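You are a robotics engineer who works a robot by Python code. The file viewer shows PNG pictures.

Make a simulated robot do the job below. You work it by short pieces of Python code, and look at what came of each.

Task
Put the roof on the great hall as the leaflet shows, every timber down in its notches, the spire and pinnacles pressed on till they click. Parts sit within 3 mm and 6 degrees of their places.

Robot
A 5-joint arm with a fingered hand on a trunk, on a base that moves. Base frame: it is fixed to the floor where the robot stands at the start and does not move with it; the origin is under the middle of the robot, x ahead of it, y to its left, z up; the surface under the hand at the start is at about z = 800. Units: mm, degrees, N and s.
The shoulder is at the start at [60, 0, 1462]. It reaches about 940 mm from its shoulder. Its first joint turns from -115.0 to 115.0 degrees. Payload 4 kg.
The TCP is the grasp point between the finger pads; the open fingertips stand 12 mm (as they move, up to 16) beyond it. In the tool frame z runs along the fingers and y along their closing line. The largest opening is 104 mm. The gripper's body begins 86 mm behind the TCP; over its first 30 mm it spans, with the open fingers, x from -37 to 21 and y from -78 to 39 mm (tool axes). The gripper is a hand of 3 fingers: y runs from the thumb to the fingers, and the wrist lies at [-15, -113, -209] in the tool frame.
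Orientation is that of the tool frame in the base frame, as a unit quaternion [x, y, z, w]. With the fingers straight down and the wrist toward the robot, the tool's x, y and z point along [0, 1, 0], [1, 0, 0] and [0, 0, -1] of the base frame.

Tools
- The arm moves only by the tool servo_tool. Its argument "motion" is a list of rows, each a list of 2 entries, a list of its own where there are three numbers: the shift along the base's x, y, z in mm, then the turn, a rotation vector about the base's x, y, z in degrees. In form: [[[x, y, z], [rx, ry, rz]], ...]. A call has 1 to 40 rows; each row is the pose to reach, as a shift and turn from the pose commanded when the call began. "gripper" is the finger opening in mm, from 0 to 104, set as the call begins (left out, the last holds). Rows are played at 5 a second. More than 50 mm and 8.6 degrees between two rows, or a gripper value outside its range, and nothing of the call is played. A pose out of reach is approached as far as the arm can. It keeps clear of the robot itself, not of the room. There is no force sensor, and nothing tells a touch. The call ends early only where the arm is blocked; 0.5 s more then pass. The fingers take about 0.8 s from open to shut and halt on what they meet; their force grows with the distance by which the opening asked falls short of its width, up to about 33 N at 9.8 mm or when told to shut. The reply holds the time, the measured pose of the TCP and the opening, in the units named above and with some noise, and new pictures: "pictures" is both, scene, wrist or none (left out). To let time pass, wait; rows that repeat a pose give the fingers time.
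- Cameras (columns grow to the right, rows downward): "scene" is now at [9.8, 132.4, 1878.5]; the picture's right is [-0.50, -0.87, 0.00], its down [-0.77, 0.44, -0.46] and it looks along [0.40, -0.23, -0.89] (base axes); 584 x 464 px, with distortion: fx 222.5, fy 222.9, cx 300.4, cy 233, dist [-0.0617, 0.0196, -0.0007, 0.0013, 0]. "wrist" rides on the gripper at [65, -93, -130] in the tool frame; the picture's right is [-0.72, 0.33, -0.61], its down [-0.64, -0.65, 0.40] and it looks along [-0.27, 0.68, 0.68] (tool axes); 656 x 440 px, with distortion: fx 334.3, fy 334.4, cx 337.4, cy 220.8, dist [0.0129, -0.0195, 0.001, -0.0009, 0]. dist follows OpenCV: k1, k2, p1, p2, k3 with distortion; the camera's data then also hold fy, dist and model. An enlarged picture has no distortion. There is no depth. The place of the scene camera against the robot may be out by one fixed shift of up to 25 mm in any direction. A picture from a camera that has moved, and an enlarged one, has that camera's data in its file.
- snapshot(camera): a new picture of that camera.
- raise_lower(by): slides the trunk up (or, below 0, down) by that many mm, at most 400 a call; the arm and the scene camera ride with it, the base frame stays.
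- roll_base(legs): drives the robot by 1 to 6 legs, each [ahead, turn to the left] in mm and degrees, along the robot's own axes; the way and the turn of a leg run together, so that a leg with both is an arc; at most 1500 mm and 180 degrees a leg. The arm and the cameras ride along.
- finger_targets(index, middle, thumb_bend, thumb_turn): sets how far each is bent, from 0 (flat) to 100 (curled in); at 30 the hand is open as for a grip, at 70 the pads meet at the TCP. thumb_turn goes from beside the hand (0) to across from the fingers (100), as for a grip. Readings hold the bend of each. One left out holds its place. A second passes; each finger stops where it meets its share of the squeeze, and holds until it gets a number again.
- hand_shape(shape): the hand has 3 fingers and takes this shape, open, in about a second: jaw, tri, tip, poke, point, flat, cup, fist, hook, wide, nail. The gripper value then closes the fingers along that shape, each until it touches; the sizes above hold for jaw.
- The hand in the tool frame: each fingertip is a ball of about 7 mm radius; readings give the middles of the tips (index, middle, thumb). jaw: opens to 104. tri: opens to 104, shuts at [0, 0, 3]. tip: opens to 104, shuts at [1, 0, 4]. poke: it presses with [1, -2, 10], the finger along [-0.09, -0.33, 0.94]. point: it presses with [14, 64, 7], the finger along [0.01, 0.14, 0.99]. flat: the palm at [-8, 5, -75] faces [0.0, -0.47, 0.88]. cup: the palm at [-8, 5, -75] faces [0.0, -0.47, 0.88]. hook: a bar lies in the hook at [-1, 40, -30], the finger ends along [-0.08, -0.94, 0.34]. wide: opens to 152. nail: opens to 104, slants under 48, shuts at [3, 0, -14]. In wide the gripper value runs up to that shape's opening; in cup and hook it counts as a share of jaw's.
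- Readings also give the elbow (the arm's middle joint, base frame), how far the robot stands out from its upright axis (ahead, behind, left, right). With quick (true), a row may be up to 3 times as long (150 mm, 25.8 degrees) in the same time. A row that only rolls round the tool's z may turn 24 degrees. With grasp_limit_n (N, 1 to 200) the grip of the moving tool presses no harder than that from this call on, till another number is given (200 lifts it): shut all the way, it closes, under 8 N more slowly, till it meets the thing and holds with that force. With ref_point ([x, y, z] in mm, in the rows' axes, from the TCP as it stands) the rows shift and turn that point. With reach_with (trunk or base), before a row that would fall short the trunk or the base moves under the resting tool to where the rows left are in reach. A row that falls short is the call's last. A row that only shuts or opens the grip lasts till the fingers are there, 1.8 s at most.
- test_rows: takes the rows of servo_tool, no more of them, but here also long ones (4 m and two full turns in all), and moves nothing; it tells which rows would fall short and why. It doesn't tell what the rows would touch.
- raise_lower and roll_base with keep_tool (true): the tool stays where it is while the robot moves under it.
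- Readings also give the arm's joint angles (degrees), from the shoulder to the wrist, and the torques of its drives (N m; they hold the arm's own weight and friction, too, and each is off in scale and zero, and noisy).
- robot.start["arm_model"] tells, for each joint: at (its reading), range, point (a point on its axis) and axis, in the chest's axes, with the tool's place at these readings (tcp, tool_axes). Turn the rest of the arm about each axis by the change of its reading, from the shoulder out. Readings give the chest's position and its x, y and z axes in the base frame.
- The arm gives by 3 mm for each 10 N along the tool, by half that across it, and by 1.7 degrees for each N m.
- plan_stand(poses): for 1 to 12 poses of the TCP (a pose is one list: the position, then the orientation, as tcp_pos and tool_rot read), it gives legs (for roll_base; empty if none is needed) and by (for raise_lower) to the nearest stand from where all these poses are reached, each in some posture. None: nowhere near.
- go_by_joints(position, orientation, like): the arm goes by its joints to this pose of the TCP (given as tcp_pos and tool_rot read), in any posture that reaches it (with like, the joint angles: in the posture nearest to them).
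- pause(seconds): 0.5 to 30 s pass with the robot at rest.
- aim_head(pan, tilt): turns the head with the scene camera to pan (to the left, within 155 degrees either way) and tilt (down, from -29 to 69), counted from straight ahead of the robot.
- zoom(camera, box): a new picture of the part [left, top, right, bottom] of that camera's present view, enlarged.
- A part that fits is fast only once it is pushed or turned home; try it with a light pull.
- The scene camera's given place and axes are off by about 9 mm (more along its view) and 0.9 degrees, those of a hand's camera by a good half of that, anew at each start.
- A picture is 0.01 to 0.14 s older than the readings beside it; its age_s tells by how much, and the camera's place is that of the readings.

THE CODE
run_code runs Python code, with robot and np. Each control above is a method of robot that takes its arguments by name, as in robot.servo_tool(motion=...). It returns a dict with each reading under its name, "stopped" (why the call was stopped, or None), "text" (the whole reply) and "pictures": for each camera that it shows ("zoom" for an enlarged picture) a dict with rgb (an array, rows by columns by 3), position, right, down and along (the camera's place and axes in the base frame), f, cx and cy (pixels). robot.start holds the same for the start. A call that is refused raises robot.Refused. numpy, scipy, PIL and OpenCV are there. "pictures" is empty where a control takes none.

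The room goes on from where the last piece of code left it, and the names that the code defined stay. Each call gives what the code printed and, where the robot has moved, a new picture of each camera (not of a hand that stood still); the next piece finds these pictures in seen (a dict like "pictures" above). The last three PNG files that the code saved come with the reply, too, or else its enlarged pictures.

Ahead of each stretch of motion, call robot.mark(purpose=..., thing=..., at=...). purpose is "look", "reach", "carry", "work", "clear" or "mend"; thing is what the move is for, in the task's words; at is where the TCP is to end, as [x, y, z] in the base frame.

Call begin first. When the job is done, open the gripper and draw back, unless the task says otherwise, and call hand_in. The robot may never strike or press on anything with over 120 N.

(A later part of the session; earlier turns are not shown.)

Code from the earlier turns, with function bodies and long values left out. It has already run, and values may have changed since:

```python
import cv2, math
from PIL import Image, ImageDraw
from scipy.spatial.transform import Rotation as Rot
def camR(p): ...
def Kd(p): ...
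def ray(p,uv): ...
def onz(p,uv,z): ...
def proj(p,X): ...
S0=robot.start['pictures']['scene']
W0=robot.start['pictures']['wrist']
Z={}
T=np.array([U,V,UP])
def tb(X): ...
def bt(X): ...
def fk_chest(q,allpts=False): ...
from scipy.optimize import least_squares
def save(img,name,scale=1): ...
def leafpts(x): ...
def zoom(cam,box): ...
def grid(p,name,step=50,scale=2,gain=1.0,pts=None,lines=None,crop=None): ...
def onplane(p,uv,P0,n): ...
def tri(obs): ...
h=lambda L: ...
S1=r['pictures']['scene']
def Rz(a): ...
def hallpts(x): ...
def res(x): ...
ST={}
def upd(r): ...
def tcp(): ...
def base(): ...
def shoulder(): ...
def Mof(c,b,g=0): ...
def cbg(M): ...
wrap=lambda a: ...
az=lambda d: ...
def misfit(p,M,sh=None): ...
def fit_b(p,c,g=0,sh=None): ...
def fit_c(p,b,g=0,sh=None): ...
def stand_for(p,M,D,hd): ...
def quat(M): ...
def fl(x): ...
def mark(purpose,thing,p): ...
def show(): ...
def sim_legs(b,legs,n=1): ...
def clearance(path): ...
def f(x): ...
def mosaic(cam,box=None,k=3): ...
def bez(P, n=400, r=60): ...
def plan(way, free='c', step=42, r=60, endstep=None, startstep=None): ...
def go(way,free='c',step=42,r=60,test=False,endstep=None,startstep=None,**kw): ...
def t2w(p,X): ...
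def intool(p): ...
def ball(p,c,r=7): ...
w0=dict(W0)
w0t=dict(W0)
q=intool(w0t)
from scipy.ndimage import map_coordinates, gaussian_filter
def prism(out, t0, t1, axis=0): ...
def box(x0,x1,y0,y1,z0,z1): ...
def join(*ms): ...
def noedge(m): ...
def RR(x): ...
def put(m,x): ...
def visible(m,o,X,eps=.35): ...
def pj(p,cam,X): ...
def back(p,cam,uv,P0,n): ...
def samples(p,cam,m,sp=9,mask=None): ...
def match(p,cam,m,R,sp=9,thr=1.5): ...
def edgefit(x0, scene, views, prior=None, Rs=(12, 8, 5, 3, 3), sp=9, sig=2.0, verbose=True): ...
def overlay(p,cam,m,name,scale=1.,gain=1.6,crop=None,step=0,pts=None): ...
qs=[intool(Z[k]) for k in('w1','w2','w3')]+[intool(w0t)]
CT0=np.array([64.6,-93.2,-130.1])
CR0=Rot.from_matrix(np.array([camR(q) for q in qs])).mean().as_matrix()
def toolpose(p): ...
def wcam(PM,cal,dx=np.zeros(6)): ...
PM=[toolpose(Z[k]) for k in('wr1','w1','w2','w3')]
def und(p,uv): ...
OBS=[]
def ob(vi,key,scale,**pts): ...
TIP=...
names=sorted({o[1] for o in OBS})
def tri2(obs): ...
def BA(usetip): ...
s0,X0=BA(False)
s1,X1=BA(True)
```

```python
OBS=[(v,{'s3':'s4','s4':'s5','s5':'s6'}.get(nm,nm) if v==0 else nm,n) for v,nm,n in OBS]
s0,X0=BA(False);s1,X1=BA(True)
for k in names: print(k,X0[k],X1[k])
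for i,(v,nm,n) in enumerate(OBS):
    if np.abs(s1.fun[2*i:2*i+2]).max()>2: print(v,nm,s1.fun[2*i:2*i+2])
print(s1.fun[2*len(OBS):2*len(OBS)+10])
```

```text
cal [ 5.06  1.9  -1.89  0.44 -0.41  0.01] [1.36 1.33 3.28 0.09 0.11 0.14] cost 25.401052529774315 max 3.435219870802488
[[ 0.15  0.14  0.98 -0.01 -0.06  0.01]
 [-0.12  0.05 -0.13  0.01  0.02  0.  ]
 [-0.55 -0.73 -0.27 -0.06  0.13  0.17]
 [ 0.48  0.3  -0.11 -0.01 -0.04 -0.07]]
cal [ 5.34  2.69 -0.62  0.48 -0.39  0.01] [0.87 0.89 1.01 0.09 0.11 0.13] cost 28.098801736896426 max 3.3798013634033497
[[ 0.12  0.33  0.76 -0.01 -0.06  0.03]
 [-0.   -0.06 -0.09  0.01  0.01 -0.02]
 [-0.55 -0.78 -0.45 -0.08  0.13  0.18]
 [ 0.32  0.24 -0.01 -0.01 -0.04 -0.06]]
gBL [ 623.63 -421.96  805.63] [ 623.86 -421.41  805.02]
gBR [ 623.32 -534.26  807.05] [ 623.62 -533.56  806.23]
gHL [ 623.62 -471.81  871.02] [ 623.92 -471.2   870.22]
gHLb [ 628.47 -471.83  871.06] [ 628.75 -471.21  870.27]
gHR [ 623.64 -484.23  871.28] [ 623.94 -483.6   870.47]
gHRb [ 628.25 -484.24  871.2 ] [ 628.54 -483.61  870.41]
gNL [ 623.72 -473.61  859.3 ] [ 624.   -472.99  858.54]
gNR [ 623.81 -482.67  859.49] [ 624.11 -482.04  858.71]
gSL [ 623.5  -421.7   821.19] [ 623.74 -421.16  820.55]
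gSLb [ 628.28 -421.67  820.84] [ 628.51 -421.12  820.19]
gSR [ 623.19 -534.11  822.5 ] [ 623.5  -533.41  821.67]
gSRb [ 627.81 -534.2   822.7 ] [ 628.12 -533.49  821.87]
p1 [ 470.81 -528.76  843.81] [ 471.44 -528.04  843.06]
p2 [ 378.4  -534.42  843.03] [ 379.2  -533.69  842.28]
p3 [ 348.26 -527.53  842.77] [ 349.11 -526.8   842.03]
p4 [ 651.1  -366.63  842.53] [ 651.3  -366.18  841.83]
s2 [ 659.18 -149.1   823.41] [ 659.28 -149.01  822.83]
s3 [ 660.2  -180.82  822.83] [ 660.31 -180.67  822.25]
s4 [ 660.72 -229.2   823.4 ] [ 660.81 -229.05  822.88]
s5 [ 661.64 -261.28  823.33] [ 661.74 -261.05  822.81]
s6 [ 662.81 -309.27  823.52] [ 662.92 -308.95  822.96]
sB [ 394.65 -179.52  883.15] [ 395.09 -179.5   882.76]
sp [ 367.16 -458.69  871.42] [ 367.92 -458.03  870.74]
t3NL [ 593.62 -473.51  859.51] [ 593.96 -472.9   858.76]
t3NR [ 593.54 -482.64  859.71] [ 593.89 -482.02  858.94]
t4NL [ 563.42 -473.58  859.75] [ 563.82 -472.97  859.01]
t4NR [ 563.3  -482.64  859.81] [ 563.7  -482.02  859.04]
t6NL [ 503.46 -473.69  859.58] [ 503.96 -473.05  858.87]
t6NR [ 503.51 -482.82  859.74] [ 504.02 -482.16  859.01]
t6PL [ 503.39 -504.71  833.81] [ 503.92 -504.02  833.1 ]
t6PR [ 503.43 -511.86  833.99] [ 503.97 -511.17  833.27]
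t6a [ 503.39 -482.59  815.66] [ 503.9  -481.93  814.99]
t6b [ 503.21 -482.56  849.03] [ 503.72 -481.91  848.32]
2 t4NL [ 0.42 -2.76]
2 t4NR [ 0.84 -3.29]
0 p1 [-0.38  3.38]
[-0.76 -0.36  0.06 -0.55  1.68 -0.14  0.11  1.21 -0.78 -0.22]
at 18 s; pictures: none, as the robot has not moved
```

```python
CAL=s1.x[:6].copy();CT=wcam((np.zeros(3),np.eye(3)),CAL);ex=np.array([1.,0,0])
p=Z['f16']
for nm,uv,xs in[('idx DIP',[[313,350],[360,282],[262,415],[272,370],[360,335]],(15,17)),('idx PIP',[[525,145],[588,65],[461,215]],(16,19)),('thumb IP',[[197,910],[247,789],[140,1030],[130,990],[278,830]],(9,11,13))]:
    for x in xs: print(nm,x,back(p,CT,np.array(uv)/1.3,[x,0,0],ex)[:,1:].round(1).tolist())
def rayd(p,uv): r=np.r_[(uv[0]-p['cx'])/p['f'],(uv[1]-p['cy'])/p['f'],1]@CT[1];return r/np.linalg.norm(r)
for nm,uv,xs in[('idx DIP open',[(240*4+497)/4,(160*4+172)/4],(15,17)),('thumb IP open',[(240*4+240)/4,(160*4+915)/4],(9,11))]:
    n=und(w0t,[uv])[0];r=np.r_[n,1]@CT[1]
    for x in xs: print(nm,x,(CT[0]+r*(x-CT[0][0])/r[0]))
for x in(-2,0,2):print('thumb base',back(p,CT,np.array([[410,1000],[517,798],[580,1225],[520,880],[745,1185]])/1.3,[x,0,0],ex)[:,1:].round(1).tolist())
```

```text
idx DIP 15 [[21.4, -11.6], [27.9, -14.3], [15.9, -8.0], [22.0, -6.0], [19.6, -18.2]]
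idx DIP 17 [[17.4, -15.9], [23.6, -18.6], [12.1, -12.5], [17.9, -10.6], [15.6, -22.3]]
idx PIP 16 [[31.8, -33.0], [38.5, -37.5], [26.9, -27.8]]
idx PIP 19 [[25.0, -38.4], [31.3, -42.7], [20.3, -33.5]]
thumb IP 9 [[-27.2, -17.9], [-18.0, -18.0], [-35.4, -17.0], [-32.1, -13.7], [-22.7, -23.7]]
thumb IP 11 [[-29.3, -21.6], [-20.4, -21.7], [-37.2, -20.7], [-34.0, -17.6], [-24.9, -27.2]]
thumb IP 13 [[-31.3, -25.3], [-22.8, -25.4], [-39.0, -24.4], [-35.9, -21.4], [-27.1, -30.7]]
idx DIP open 15 [ 15.    46.82 -17.43]
idx DIP open 17 [ 17.    41.82 -21.55]
thumb IP open 9 [  9.   -53.33 -18.6 ]
thumb IP open 11 [ 11.   -54.55 -22.28]
thumb base [[-28.3, -27.0], [-14.7, -31.4], [-44.3, -46.9], [-21.4, -34.2], [-43.3, -57.4]]
thumb base [[-30.1, -29.9], [-16.8, -34.2], [-45.6, -49.2], [-23.4, -36.9], [-44.6, -59.4]]
thumb base [[-31.8, -32.8], [-18.9, -37.0], [-46.9, -51.5], [-25.3, -39.5], [-45.9, -61.5]]
at 18 s; pictures: none, as the robot has not moved
```

```python
def prof(s):
    hw,hs,sl,nw,zb,ch,pi_,po,zp=s[:9];top=lambda a:hs+(hw-a)*sl
    R_=[[nw,zb],[nw,top(nw+ch)-s[10]],[nw+ch,top(nw+ch)],[pi_-ch,top(pi_-ch)],[pi_,top(pi_)-s[11]],[pi_,zp],[po,zp],[po,top(po+ch)-s[10]],[po+ch,top(po+ch)],[hw,hs],[hw,0]]
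    return R_+[[-a,b] for a,b in R_[::-1]]
TS=np.array([56.1,15.5,1.0,4.55,53.7,1.7,26.5,33.6,28.1,4.8,2.5,2.5])
def truss(s=None,holes=False):
    s=TS if s is None else s
    return prism(prof(s),-s[9]/2,s[9]/2)
def cam(p): return wcam(toolpose(p),CAL)
Zs=[Z['wr2'],Z['w1r'],Z['w2r'],Z['w3r']];DX=s1.x[6:30].reshape(4,6)
def sc(x):
    m=truss(x[:12]);return join(*[put(m,[*x[12+4*i:16+4*i]]) for i in range(6)])
x0=np.r_[TS,np.ravel([[656.3-30*i,-477.4,805.2,0] for i in range(6)]),DX.ravel()]
views=[(Zs[i],(lambda x,i=i:wcam(PM[i],CAL,x[36+6*i:42+6*i]))) for i in range(4)]
x,sd=edgefit(x0,sc,views,prior=lambda x:np.r_[(x[36:].reshape(4,6)/[.55,.55,.55,.06,.06,.06]).ravel(),(x[:12]-TS)/2,(x[12:36]-x0[12:36])/2],Rs=(6,4,3),sp=12)
print(x[:12],sd[:12]);print(x[12:36].reshape(6,4));print(x[36:].reshape(4,6))
overlay(Zs[3],views[3][1](x),sc(x),'a.png',1.5);overlay(Zs[1],views[1][1](x),sc(x),'b.png',1.8)
```

```text
fit: [(362, 380, 0.39), (623, 632, 0.4), (627, 644, 0.36), (678, 717, 0.35)]
[56.4  15.17  1.    4.54 53.62  1.66 26.61 33.3  27.66  4.82  3.34  3.29] [0.08 0.13 0.   0.05 0.14 0.07 0.05 0.06 0.15 0.03 0.32 0.38]
[[ 656.23 -477.18  804.98   -0.03]
 [ 626.21 -477.21  805.07   -0.01]
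 [ 596.24 -477.24  804.96    0.04]
 [ 566.24 -477.26  804.99    0.03]
 [ 536.27 -477.27  805.06    0.06]
 [ 506.36 -477.29  804.9     0.06]]
[[ 0.4   0.35  0.54  0.01 -0.09  0.01]
 [ 0.05 -0.01 -0.18  0.06  0.03 -0.02]
 [-0.87 -0.72 -0.1  -0.08  0.09  0.15]
 [ 0.45  0.3  -0.16  0.06 -0.01 -0.09]]
at 18 s; pictures: a.png, b.png
```

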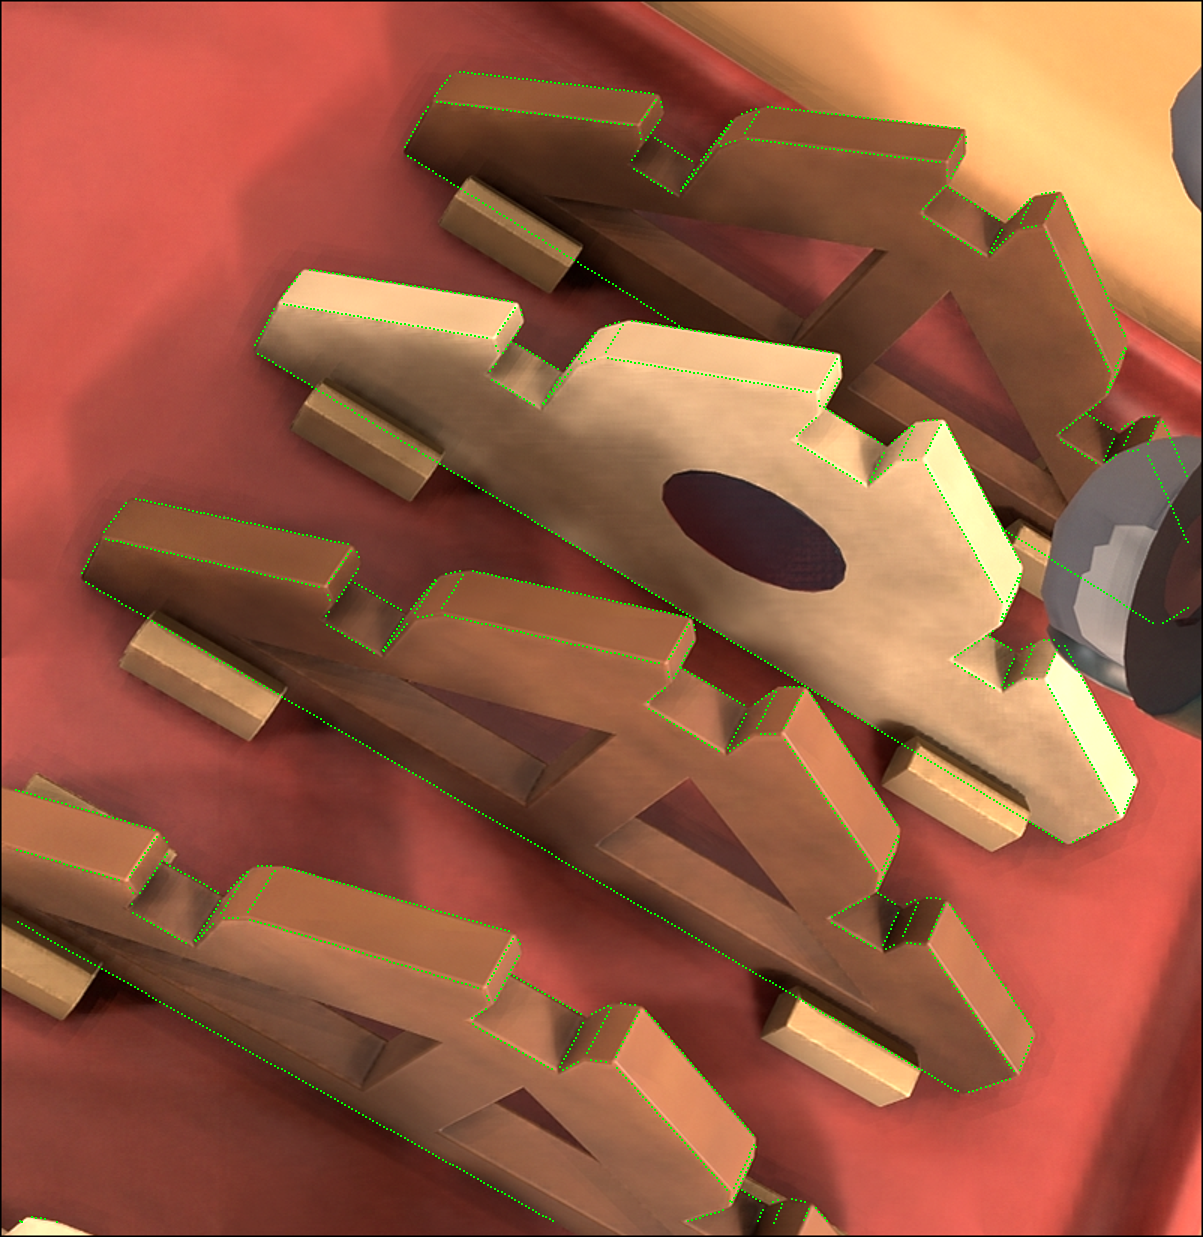

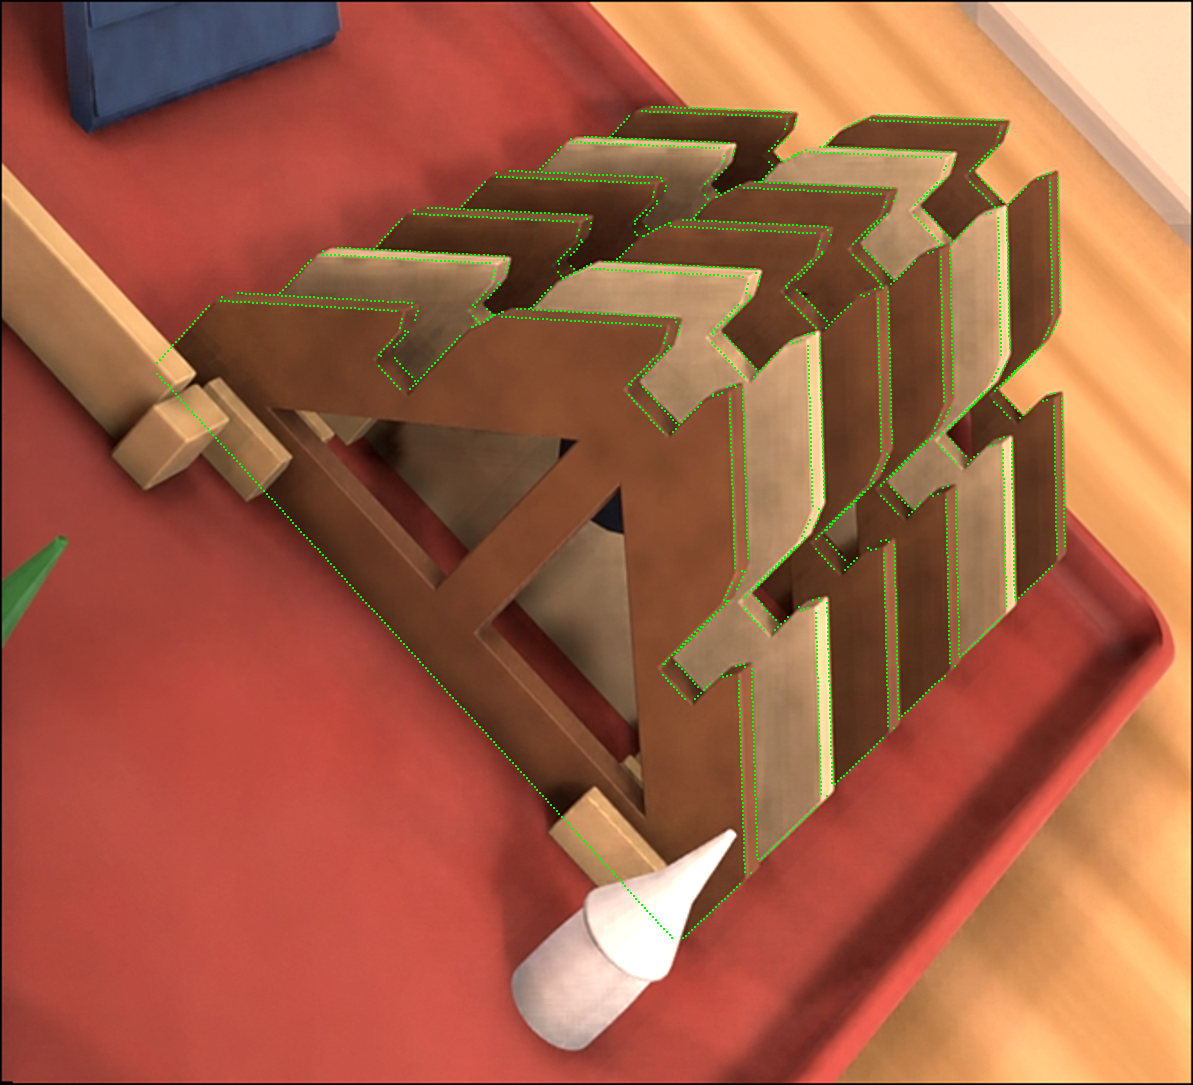

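```python
TS=x[:12].copy();RACK={i:np.array([656.25-30*i,-477.25,805.,0]) for i in range(6)}
def hand_mask(p,tips=None,grow=1.5):
    # rough silhouette of the fingers in a hand-camera picture
    tips=np.array(tips if tips is not None else p['st']['fingertips']);m=np.zeros(p['rgb'].shape[:2],np.uint8)
    def cap(a,b,ra,rb):
        for t in np.linspace(0,1,12):
            c=np.array(a)*(1-t)+np.array(b)*t;z=(c-CT[0])@CT[1][2];u=pj(p,CT,c[None])[0]
            cv2.circle(m,(int(u[0]),int(u[1])),int((ra*(1-t)+rb*t+grow)*p['f']/z),1,-1)
    t=tips[2];ip=t+[0,-12,-22];cap(t,ip,8.5,11);cap(ip,ip+[0,-8,-25],12,14);cap(ip+[0,-8,-28],[0,-36,-85],19,21)
    p['mask_thumb']=m>0
    for t in tips[:2]: cap(t+[0,3,-8],t+[1.5,5,-17],7.5,9);cap(t+[1.5,5,-17],t+[3,15,-39],9,10)
    return m>0
def boxof(X,pad=12):
    q=proj(dict(position=CT[0],right=CT[1][0],down=CT[1][1],along=CT[1][2],f=334.3,cx=337.4,cy=220.8),X)
    return [*(q.min(0)-pad),*(q.max(0)+pad)]
def totool(X): P,M=tcp();return (np.array(X)-P)@M
def wshot(X,k=3,pad=12):
    p=mosaic('wrist',boxof(totool(X),pad),k);p['mask']=hand_mask(p);return p
mark('reach','gable',[626.2,-477.4,866.3])
r=go([[626.2,-477.4,925,0,10,0],[626.2,-477.4,890,0,10,0]],free='b',r=30,step=30,gripper=12)
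print(ST['fingertips'])
p=wshot(put(truss(),RACK[1])[0],4)
def rackscene(idx): return lambda x:join(*[put(truss(),RACK[i]+[x[0],x[1],x[2],0]) for i in idx])
x,sd=edgefit([0,0,0],rackscene([0,1,2]),[(p,lambda x:cam(p))],Rs=(16,8,4,3));print(x,sd,toolpose(p)[0])
overlay(p,cam(p),rackscene([0,1,2])(x),'a.png',1.5)
```

```text
t 19.3 tcp [ 624.98 -477.65  889.4 ] cbg [ 0.16 10.08  0.03] misfit -0.10 gap 12.2 base [ -51.26 -723.72   90.2 ] sh [ -52.18 -662.85 1223.6 ] J [76.7, 63.9, 0.0, 75.6, 0.0, 2.3, 16.5]
[[5.7, 12.8, 3.5], [-10.6, 12.1, 2.0], [0.2, -11.3, 2.9]]
fit: [(352, 393, 0.41)]
[-0.83  0.03  0.48] [0.08 0.05 0.2 ] [ 625.43 -477.61  889.66]
at 19 s; pictures: scene, wrist, a.png
```

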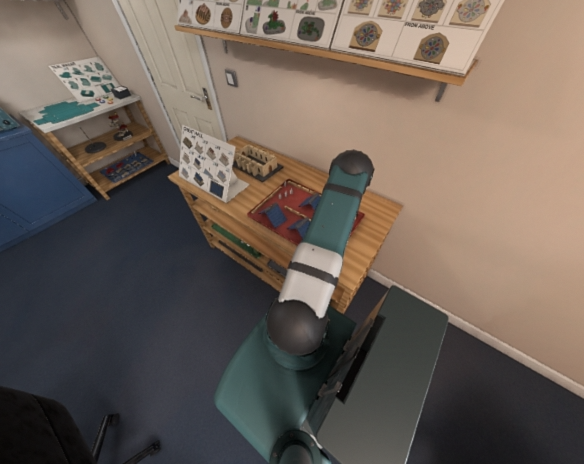

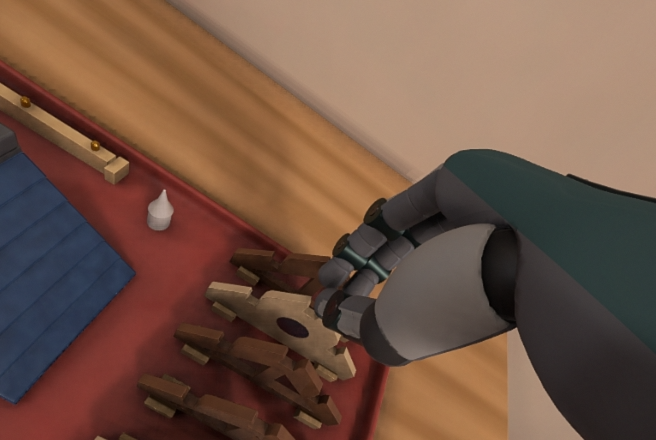

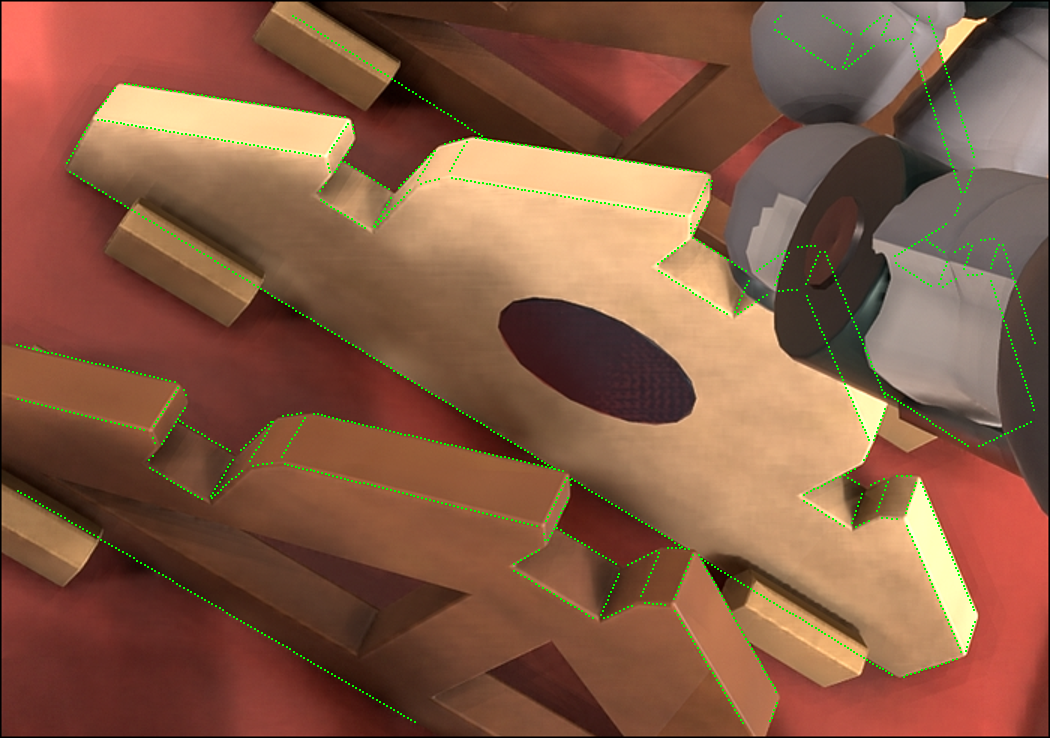

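```python
def rel(shifts,rots=None,**kw):
    rows=[[fl(bt(s)),fl(bt(rots[i])) if rots is not None else [0,0,0]] for i,s in enumerate(shifts)]
    res=upd(robot.servo_tool(motion=rows,**kw));show();return res
def grip(g,**kw):
    res=upd(robot.servo_tool(motion=[[[0,0,0],[0,0,0]]],gripper=g,**kw));show();print(ST['fingertips'],ST['bend']);return res
r=rel([[0,.1,-10],[0,.2,-18],[0,.2,-22.9]])
r=grip(0,grasp_limit_n=20)
p=wshot(put(truss(),RACK[1])[0],4,pad=25)
def sc(x): return join(put(truss(),x[:6]),put(truss(),RACK[2]+np.r_[x[6:9],0]))
x0=np.r_[RACK[1],0,0,0,0,0]
x,sd=edgefit(x0,sc,[(p,lambda x:cam(p))],Rs=(16,8,4,3));print(x,sd,toolpose(p)[0])
overlay(p,cam(p),sc(x),'a.png',1.4)
```

```text
t 20.3 tcp [ 624.65 -476.09  867.4 ] cbg [ 0.16 10.08  0.03] misfit -0.27 gap 12.9 base [ -51.26 -723.72   90.2 ] sh [ -52.06 -662.92 1223.61] J [76.7, 66.9, 0.0, 73.9, 0.0, 1.0, 16.5]
t 21.7 tcp [ 624.75 -476.47  867.2 ] cbg [ 0.07 10.15 -0.06] misfit -0.17 gap 0.5 base [ -51.26 -723.72   90.2 ] sh [ -51.96 -662.89 1223.6 ] J [76.7, 67.0, 0.0, 73.9, 0.0, 1.0, 16.6]
[[10.3, 3.9, 3.3], [-10.3, 5.0, 2.8], [2.2, -8.0, 1.9]] [70.0, 71.0, 68.0, 100.0]
fit: [(395, 430, 0.38)]
[ 625.86 -475.21  807.03    0.2    -0.14   -3.24   -0.31    0.68    0.59] [0.88 0.28 2.03 0.29 0.64 0.31 0.09 0.08 0.23] [ 625.85 -477.04  866.69]
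at 22 s; pictures: scene, wrist, a.png
```

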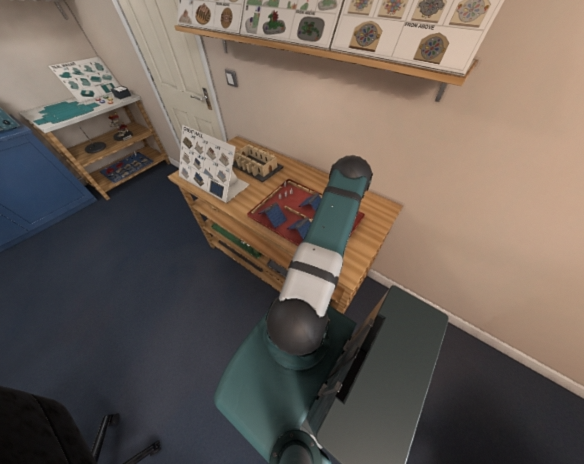

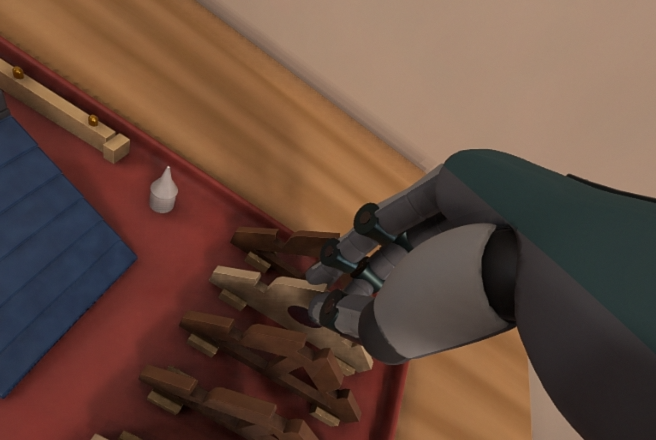

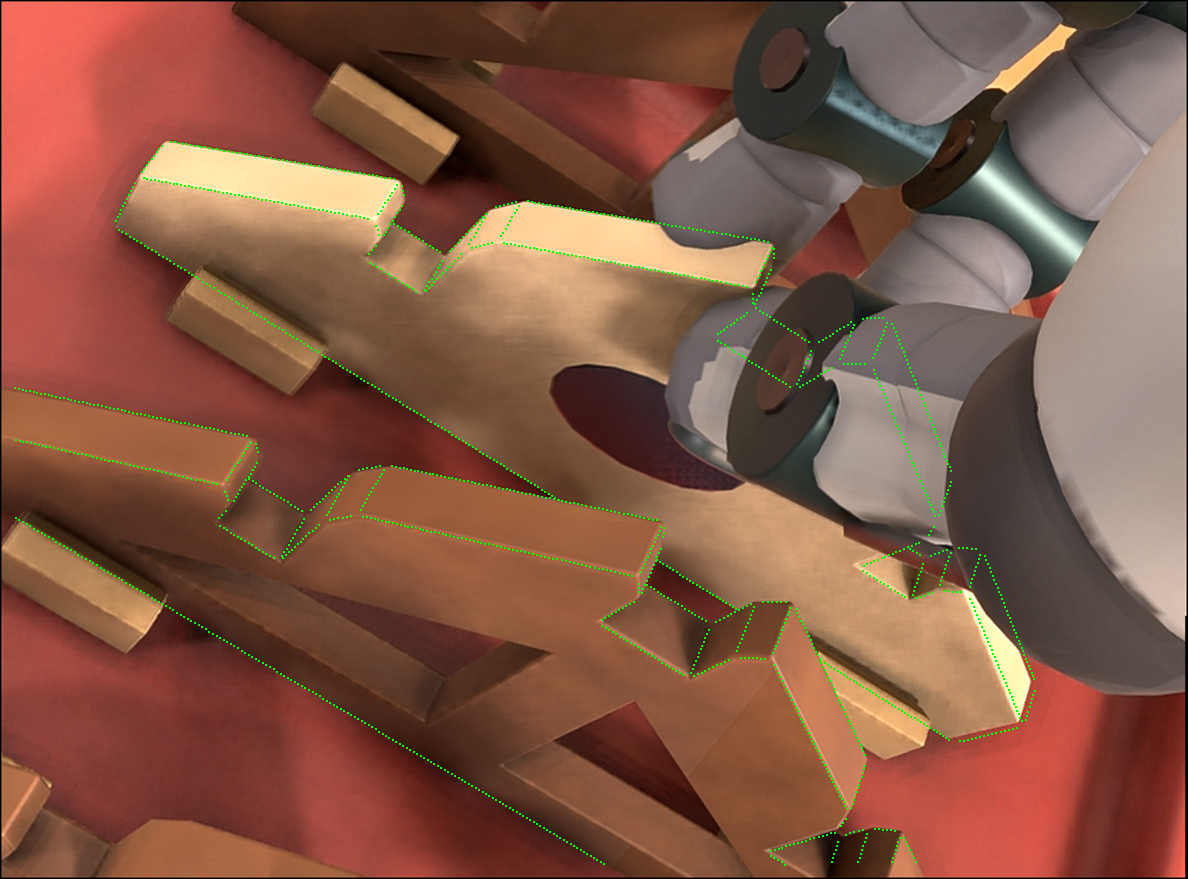

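```python
mark('carry','gable',[626,-477,900])
r=rel([[0,0,5],[0,0,14],[0,0,25],[0,0,32]]);print(ST['fingertips'],ST['bend'])
def mat2x(P,M):
    yaw=az(M[:,0]);rv=np.degrees(Rot.from_matrix(Rz(-yaw)@M).as_rotvec())
    s=least_squares(lambda a:Rot.from_matrix(RR([0,0,0,*a]).T@M).as_rotvec(),[yaw,rv[0],rv[1]]);return np.r_[P,s.x]
p=wshot(put(truss(),RACK[1]+[0,0,32,0])[0],4,pad=25)
x0=np.r_[x[:6]+[0,0,32,0,0,0],0,0,0]
x,sd=edgefit(x0,sc,[(p,lambda x:cam(p))],Rs=(24,16,8,4,3));print(x,sd,toolpose(p)[0])
overlay(p,cam(p),sc(x),'a.png',1.4)
```

```text
t 23.3 tcp [ 625.82 -478.46  898.3 ] cbg [ 0.16 10.08  0.03] misfit -0.01 gap 0.8 base [ -51.26 -723.72   90.2 ] sh [ -52.15 -662.94 1223.6 ] J [76.7, 62.6, 0.0, 76.3, 0.0, 2.8, 16.5]
[[5.0, 4.8, 3.1], [-10.7, 5.7, 3.7], [0.4, -8.2, 2.1]] [71.0, 71.0, 68.0, 100.0]
fit: [(309, 393, 0.53)]
[ 632.84 -463.01  815.25    8.79   20.63    2.73    0.19   -0.53   -0.53] [1.04 1.51 2.41 1.16 2.14 0.26 0.13 0.09 0.37] [ 625.79 -478.13  898.06]
at 23 s; pictures: scene, wrist, a.png
```

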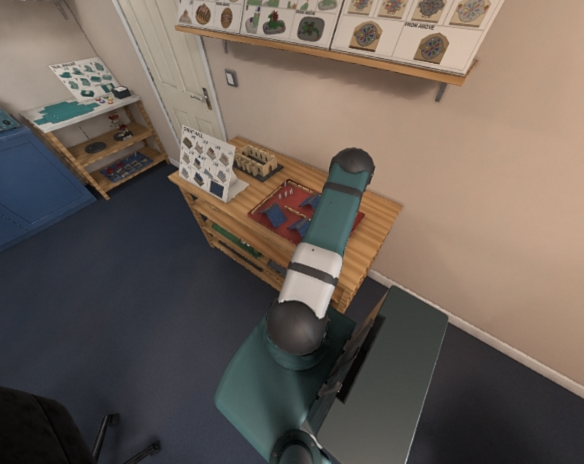

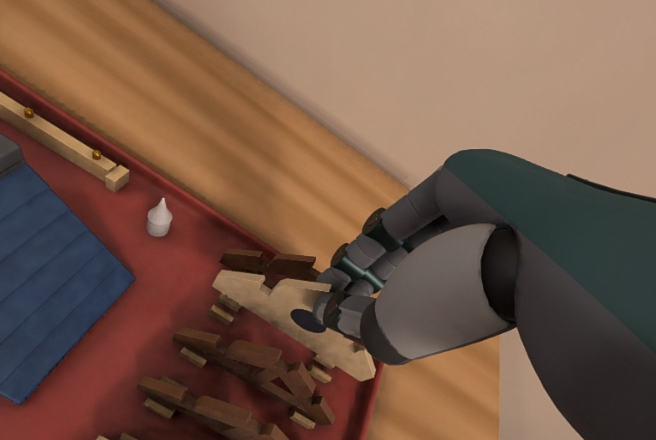

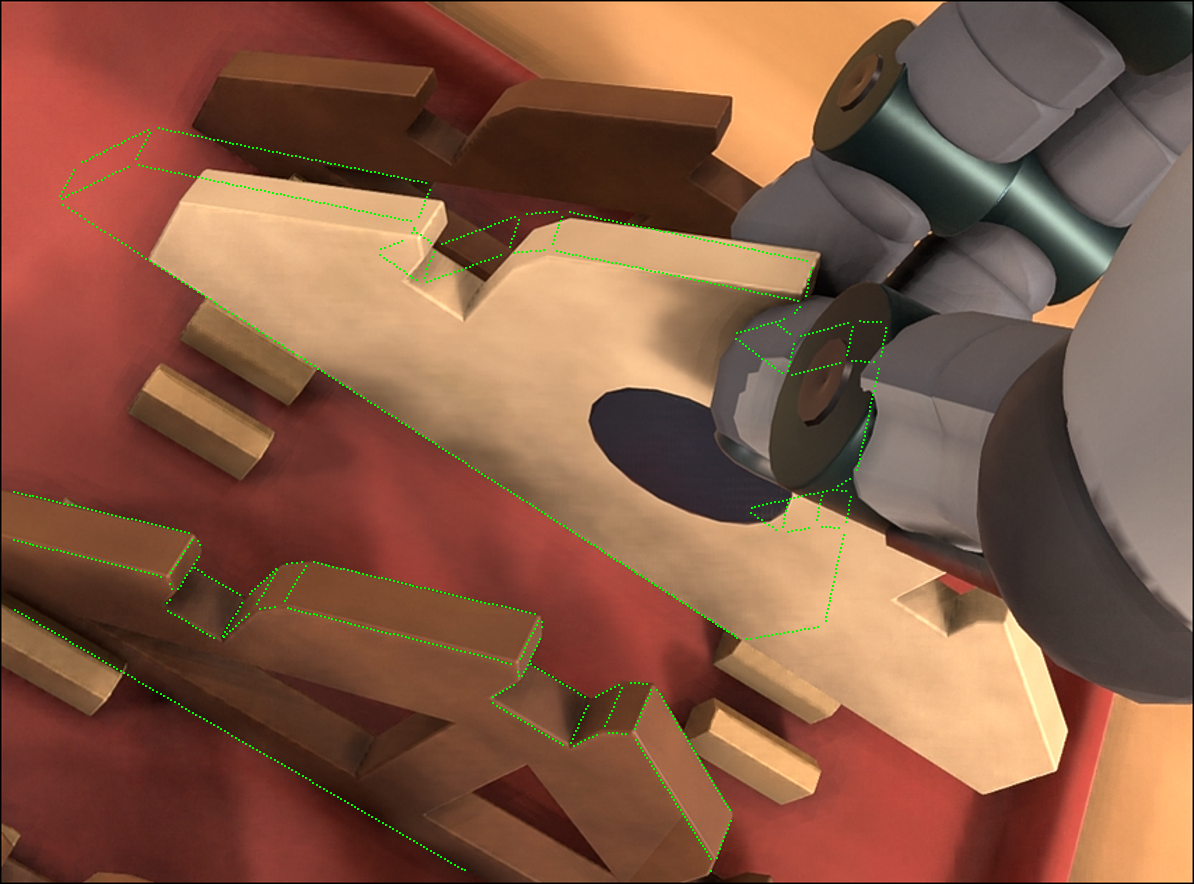

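```python
def pnp(p,cm,X,uv,x0,scale=1):
    uv=(np.array(uv,float)+.5)/scale-.5;X=np.array(X,float)
    s=least_squares(lambda x:(pj(p,cm,X@RR(x).T+x[:3])-uv).ravel(),x0);print('pnp',np.abs(s.fun).max());return s.x
X=[[-2.4,56.4,0],[-2.4,56.4,15.2],[2.4,56.4,15.2],[-2.4,6.2,65.4],[2.4,6.2,65.4],[-2.4,-56.4,0],[-2.4,-56.4,15.2],[2.4,-56.4,15.2],[-2.4,33.3,27.7],[-2.4,26.6,27.7],[-2.4,-26.6,27.7],[-2.4,-33.3,27.7]]
uv=[(149,259),(181,202),(205,170),(806,290),(820,253),(983,794),(1057,770),(1067,730),(404,281),(464,319),(893,599),(949,635)]
xg=pnp(p,cam(p),X,uv,[626,-477,837,0,0,0],1.4);print(xg)
x,sd=edgefit(np.r_[xg,0,0,0],sc,[(p,lambda x:cam(p))],Rs=(6,4,3));print(x,sd,toolpose(p)[0])
overlay(p,cam(p),sc(x),'a.png',1.4)
def inhand(p,x):
    P,M=toolpose(p);return M.T@(x[:3]-P),M.T@RR(x)
HP,HM=inhand(p,x[:6]);print(HP,HM)
print('tips in part frame',(np.array(ST['fingertips'])-HP)@HM)
```

```text
pnp 2.061870980345361
[ 623.19 -479.16  837.47   -1.18   -0.49    0.69]
fit: [(379, 389, 0.35)]
[ 623.04 -479.04  837.67   -1.17   -0.36    0.56    0.06   -0.38   -0.16] [0.18 0.1  0.43 0.1  0.17 0.11 0.13 0.1  0.38] [ 625.79 -478.13  898.06]
[-11.52  -2.73  59.29] [[-0.02  0.98  0.18]
 [ 1.    0.02  0.01]
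 [ 0.01  0.18 -0.98]]
tips in part frame [[ 6.84  6.18 58.33]
 [ 8.11 -9.12 54.89]
 [-6.06  1.18 58.35]]
at 23 s; pictures: a.png
```

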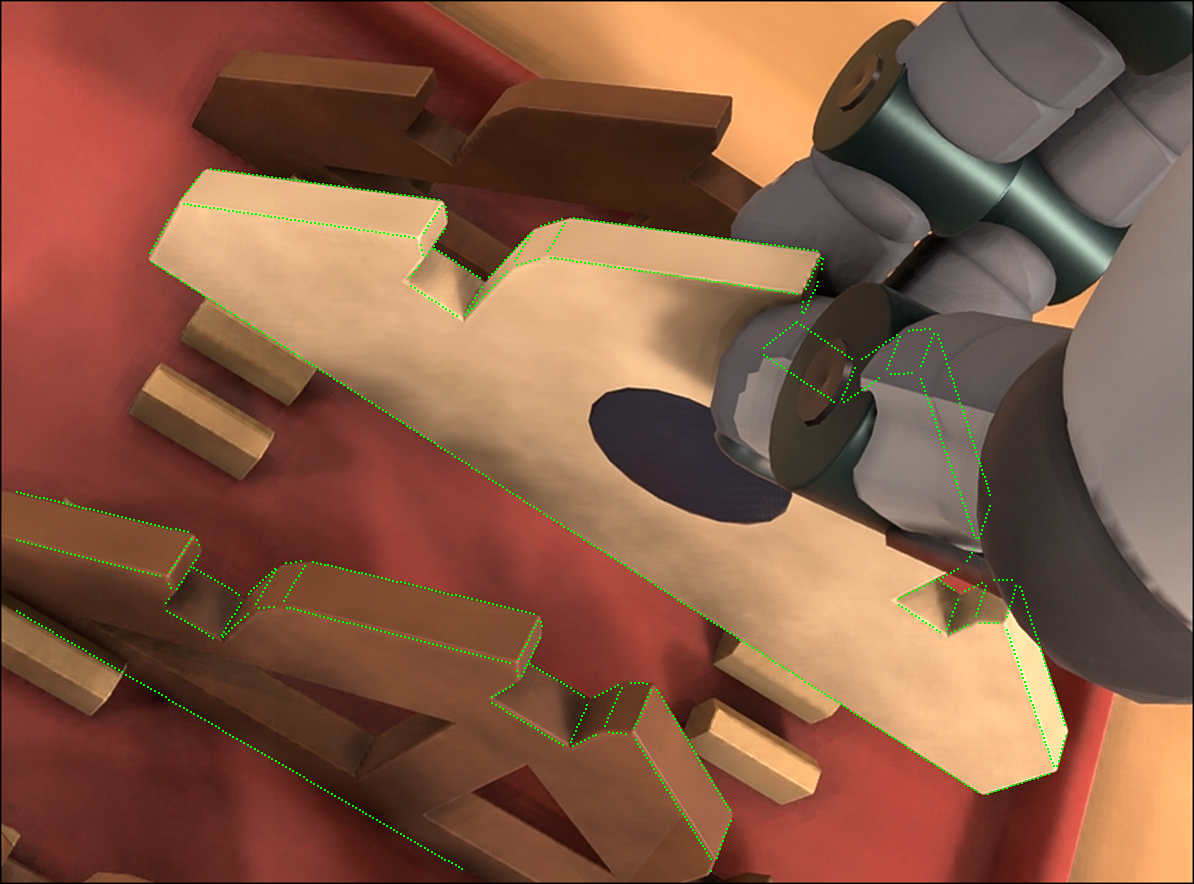

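```python
grid(Z['w1'],'a.png',crop=(330,0,790,430),scale=2.6,step=50,gain=1.2)
Z['s2h']=mosaic('scene',[205,130,300,200],6);grid(Z['s2h'],'b.png',scale=2,gain=1.3)
Z['s2t']=mosaic('scene',[160,165,330,300],4);grid(Z['s2t'],'c.png',scale=1.6,gain=1.3)
```

```text
at 23 s; pictures: a.png, b.png, c.png
```

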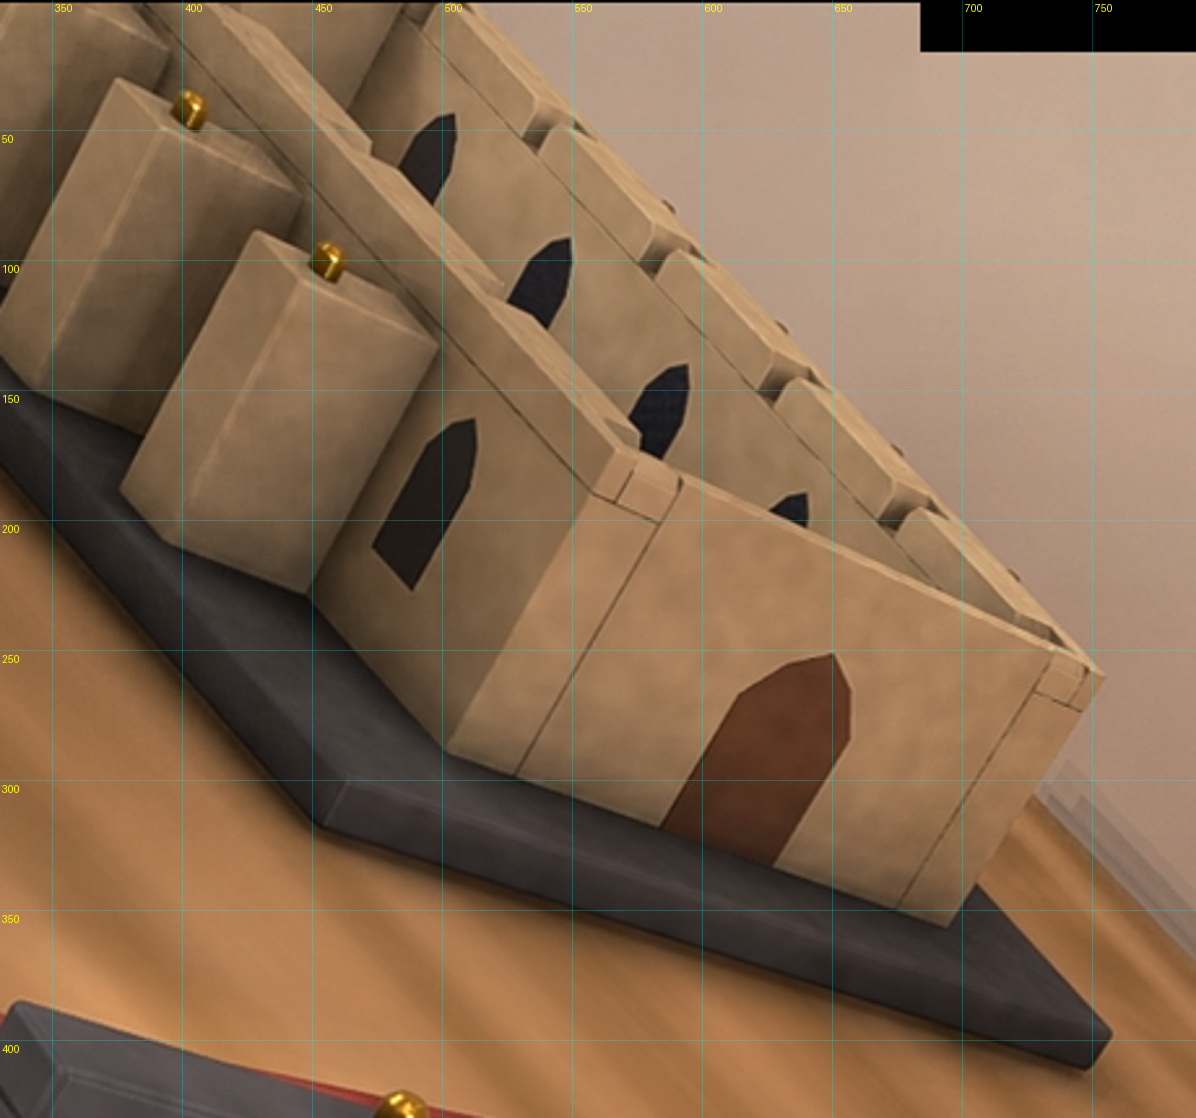

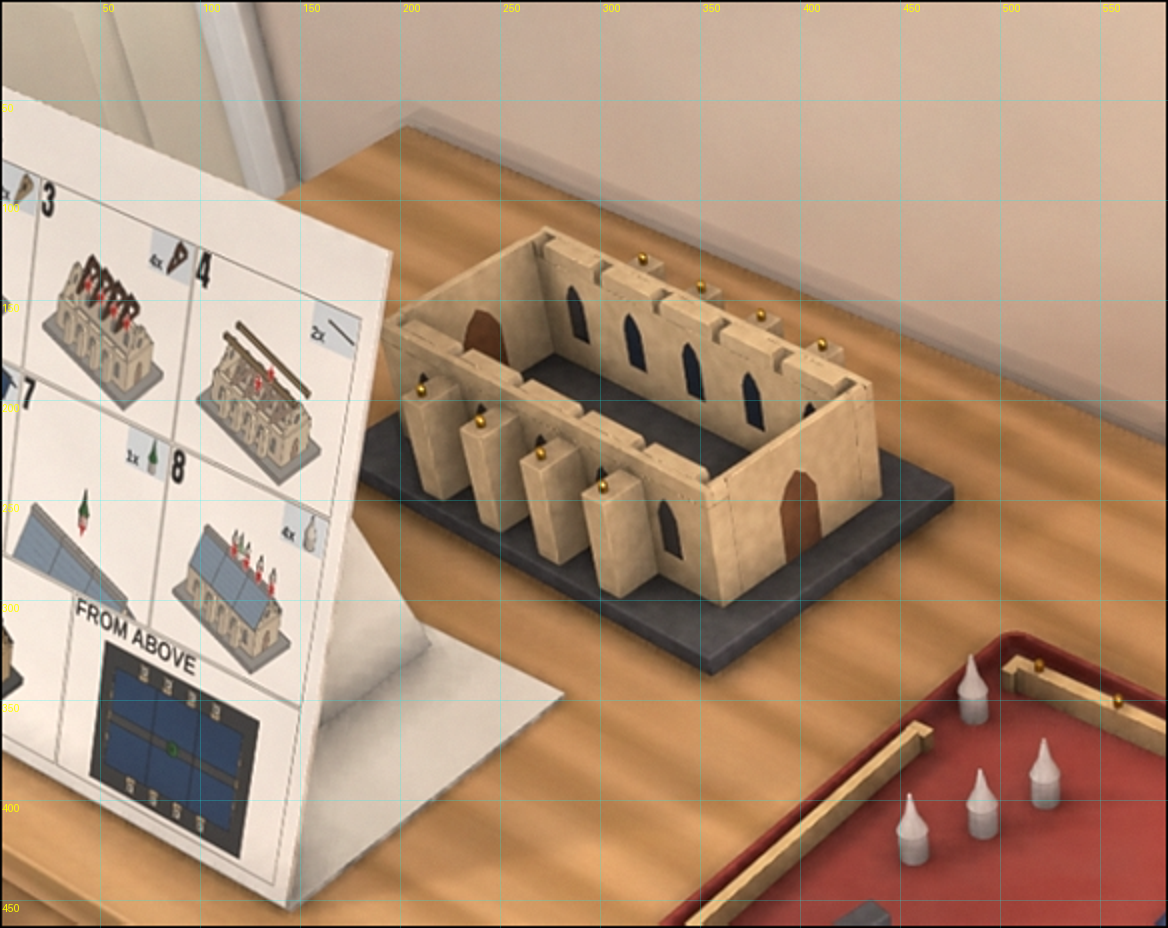

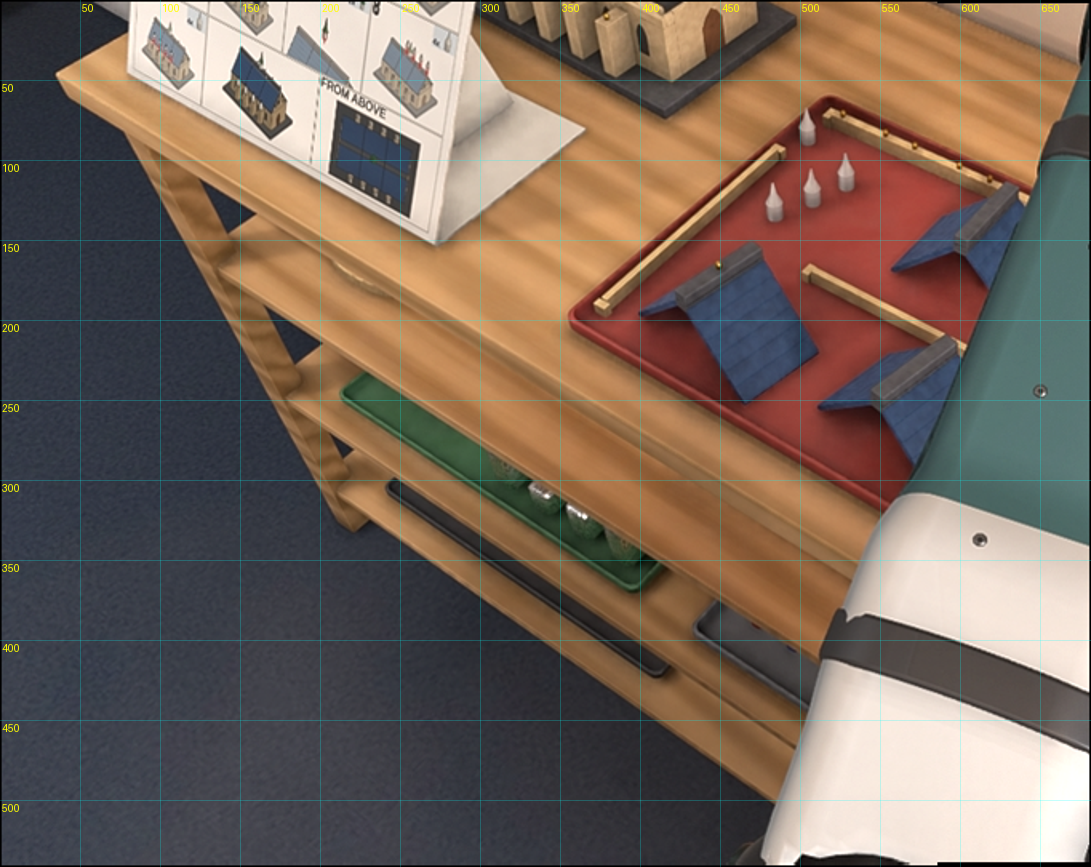

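```python
def scam(p,sc_,hd,dx=np.zeros(6)):
    R=camR(p)@T.T;R=Rot.from_rotvec(np.radians(sc_[3:6])).as_matrix()@R@Rot.from_rotvec(np.radians(dx[3:])).as_matrix()
    return tb(p['position'])+R.T@sc_[:3]+Rz(hd)@sc_[6:9]+dx[:3],R
SV=[(S0,15.6),(S1,15.6),(Z['s2h'],90.2)]
SO=[]
def so(vi,key,scale,off=(0,0),**pts):
    p=Z[key] if isinstance(key,str) else key
    for nm,uv in pts.items(): SO.append((vi,nm,und(p,[(np.array(uv)+.5)/scale-.5+off])[0]))
so(0,'hall',2,FL=(203,345),FR=(843,244),NR=(893,512),NL=(222,621),NRb=(907,607),f0=(348,293),f1=(465,274),f2=(582,257),f3=(699,238),n0=(384,655),lTR=(845,560))
so(1,'h3',2,FL=(589,138),FR=(767,840),NR=(419,815),NL=(274,116),f0=(658,285),f1=(690,409),f2=(723,539),f3=(758,672),lTR=(414,797))
so(2,'s2h',2,FL=(546,227),FR=(873,386),NR=(717,494),NRb=(723,606),FRb=(882,496),f0=(643,259),f1=(701,287),f2=(761,315),f3=(822,345),n0=(421,391),n1=(480,421),n2=(540,454),n3=(603,487),lTR=(391,252),lBR=(289,910),q1=(971,656),q2=(1044,739),q3=(980,769),q4=(909,794),s1=(1039,666),s2=(1118,701))
so(2,'s2t',1.6,s3=(915,146),s4=(959,166),s5=(989,179),sB=(718,265),tNL=(56,75),foot=(337,523),lBL=(127,73))
so(0,'t1',2,s1=(147,176),s2=(277,146),s3=(362,126),s4=(490,97),s5=(573,78),s6=(699,48),sB=(622,701),p4=(871,11),q1=(124,229),q2=(334,258),q3=(331,349),q4=(315,443))
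so(0,'leaf',1,lTL=(19,156),lBR=(553,294),lBL=(148,398),tNL=(86,457))
so(1,'lf2',2,lTL=(711,57),lBL=(290,180),tNL=(227,100),foot=(45,313))
so(3,'w1',2.6,off=(330,0),NR=(620,449),FR=(1105,675),NRb=(445,752),FRb=(948,926),n3=(328,260),n2=(190,109))
so(3,'w1',1,q1=(746,455),q2=(793,540),q3=(723,512),q4=(641,477),s1=(793,515))
free=['lTR','lBR','lBL','lTL','q1','q2','q3','q4','s1','tNL','foot']
def cams(x): return [scam(p,x[:9],hd,x[9+6*i:15+6*i]) for i,(p,hd) in enumerate(SV)]+[wcam(PM[1],CAL,DX[1]+x[27:33])]
def pts(x):
    cu,cv,yaw,L,W,H,su,sz,pit,zb=x[33:43];D=dict(FL=[W/2,L/2,H],FR=[W/2,-L/2,H],NR=[-W/2,-L/2,H],NL=[-W/2,L/2,H],NRb=[-W/2,-L/2,zb],FRb=[W/2,-L/2,zb])
    for i in range(4): D['f%d'%i]=[su,pit*(1.5-i),sz];D['n%d'%i]=[-su,pit*(1.5-i),sz]
    D={k:Rz(yaw)@np.array(v)+[cu,cv,0] for k,v in D.items()};D.update(X1);D.update(zip(free,x[43:].reshape(-1,3)));return D
def f(x):
    cs=cams(x);D=pts(x);r=[]
    for v,nm,n in SO: c=cs[v][1]@(D[nm]-cs[v][0]);r+=list((c[:2]/c[2]-n)/.0007)
    return np.r_[r,x[:9]/[6,6,10,.8,.8,.8,12,12,12],(x[9:33].reshape(4,6)/[.8,.8,.8,.08,.08,.08]).ravel(),(D['tNL'][2]-800)/2,D['foot'][2]/2]
x0=np.r_[np.zeros(33),678,191,-3,245,122,879,80,870,46,808,np.ravel([[480,100,1060],[328,100,800],[325,523,800],[480,523,1060],[625,-80,842],[595,-146,842],[560,-135,842],[525,-119,842],[658,-100,823],[280,585,800],[310,560,0]])]
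s=least_squares(f,x0,loss='soft_l1');sd=np.sqrt(np.diag(np.linalg.inv(s.jac.T@s.jac)))
print(s.cost,np.abs(s.fun).max());print('scal',s.x[:9],sd[:9]);print('hall',s.x[33:43],sd[33:43]);D=pts(s.x)
for k in free: print(k,D[k])
SCAL=s.x[:9].copy();PTS=D
```

```text
30.86133112274187 6.078740465555851
scal [ -0.86   3.08 -25.24  -0.37  -0.09   0.53  -1.33  -6.17 -24.94] [ 1.89  5.78 10.57  0.09  0.09  0.1   2.04  2.81 11.98]
hall [676.56 187.17  -2.64 243.65 123.24 881.94  81.79 872.9   45.11 812.53] [0.96 1.03 0.14 0.72 0.49 0.8  0.29 0.79 0.21 0.89]
lTR [ 478.     97.24 1063.15]
lBR [327.84  94.4  800.43]
lBL [318.34 514.93 803.24]
lTL [ 466.2   516.26 1066.67]
q1 [626.16 -83.36 840.75]
q2 [ 597.36 -150.39  841.06]
q3 [ 561.91 -138.85  841.74]
q4 [ 528.24 -123.19  841.44]
s1 [ 657.65 -100.99  822.69]
tNL [279.58 579.2  796.47]
foot [307.52 572.23  -0.01]
at 23 s; pictures: none, as the robot has not moved
```

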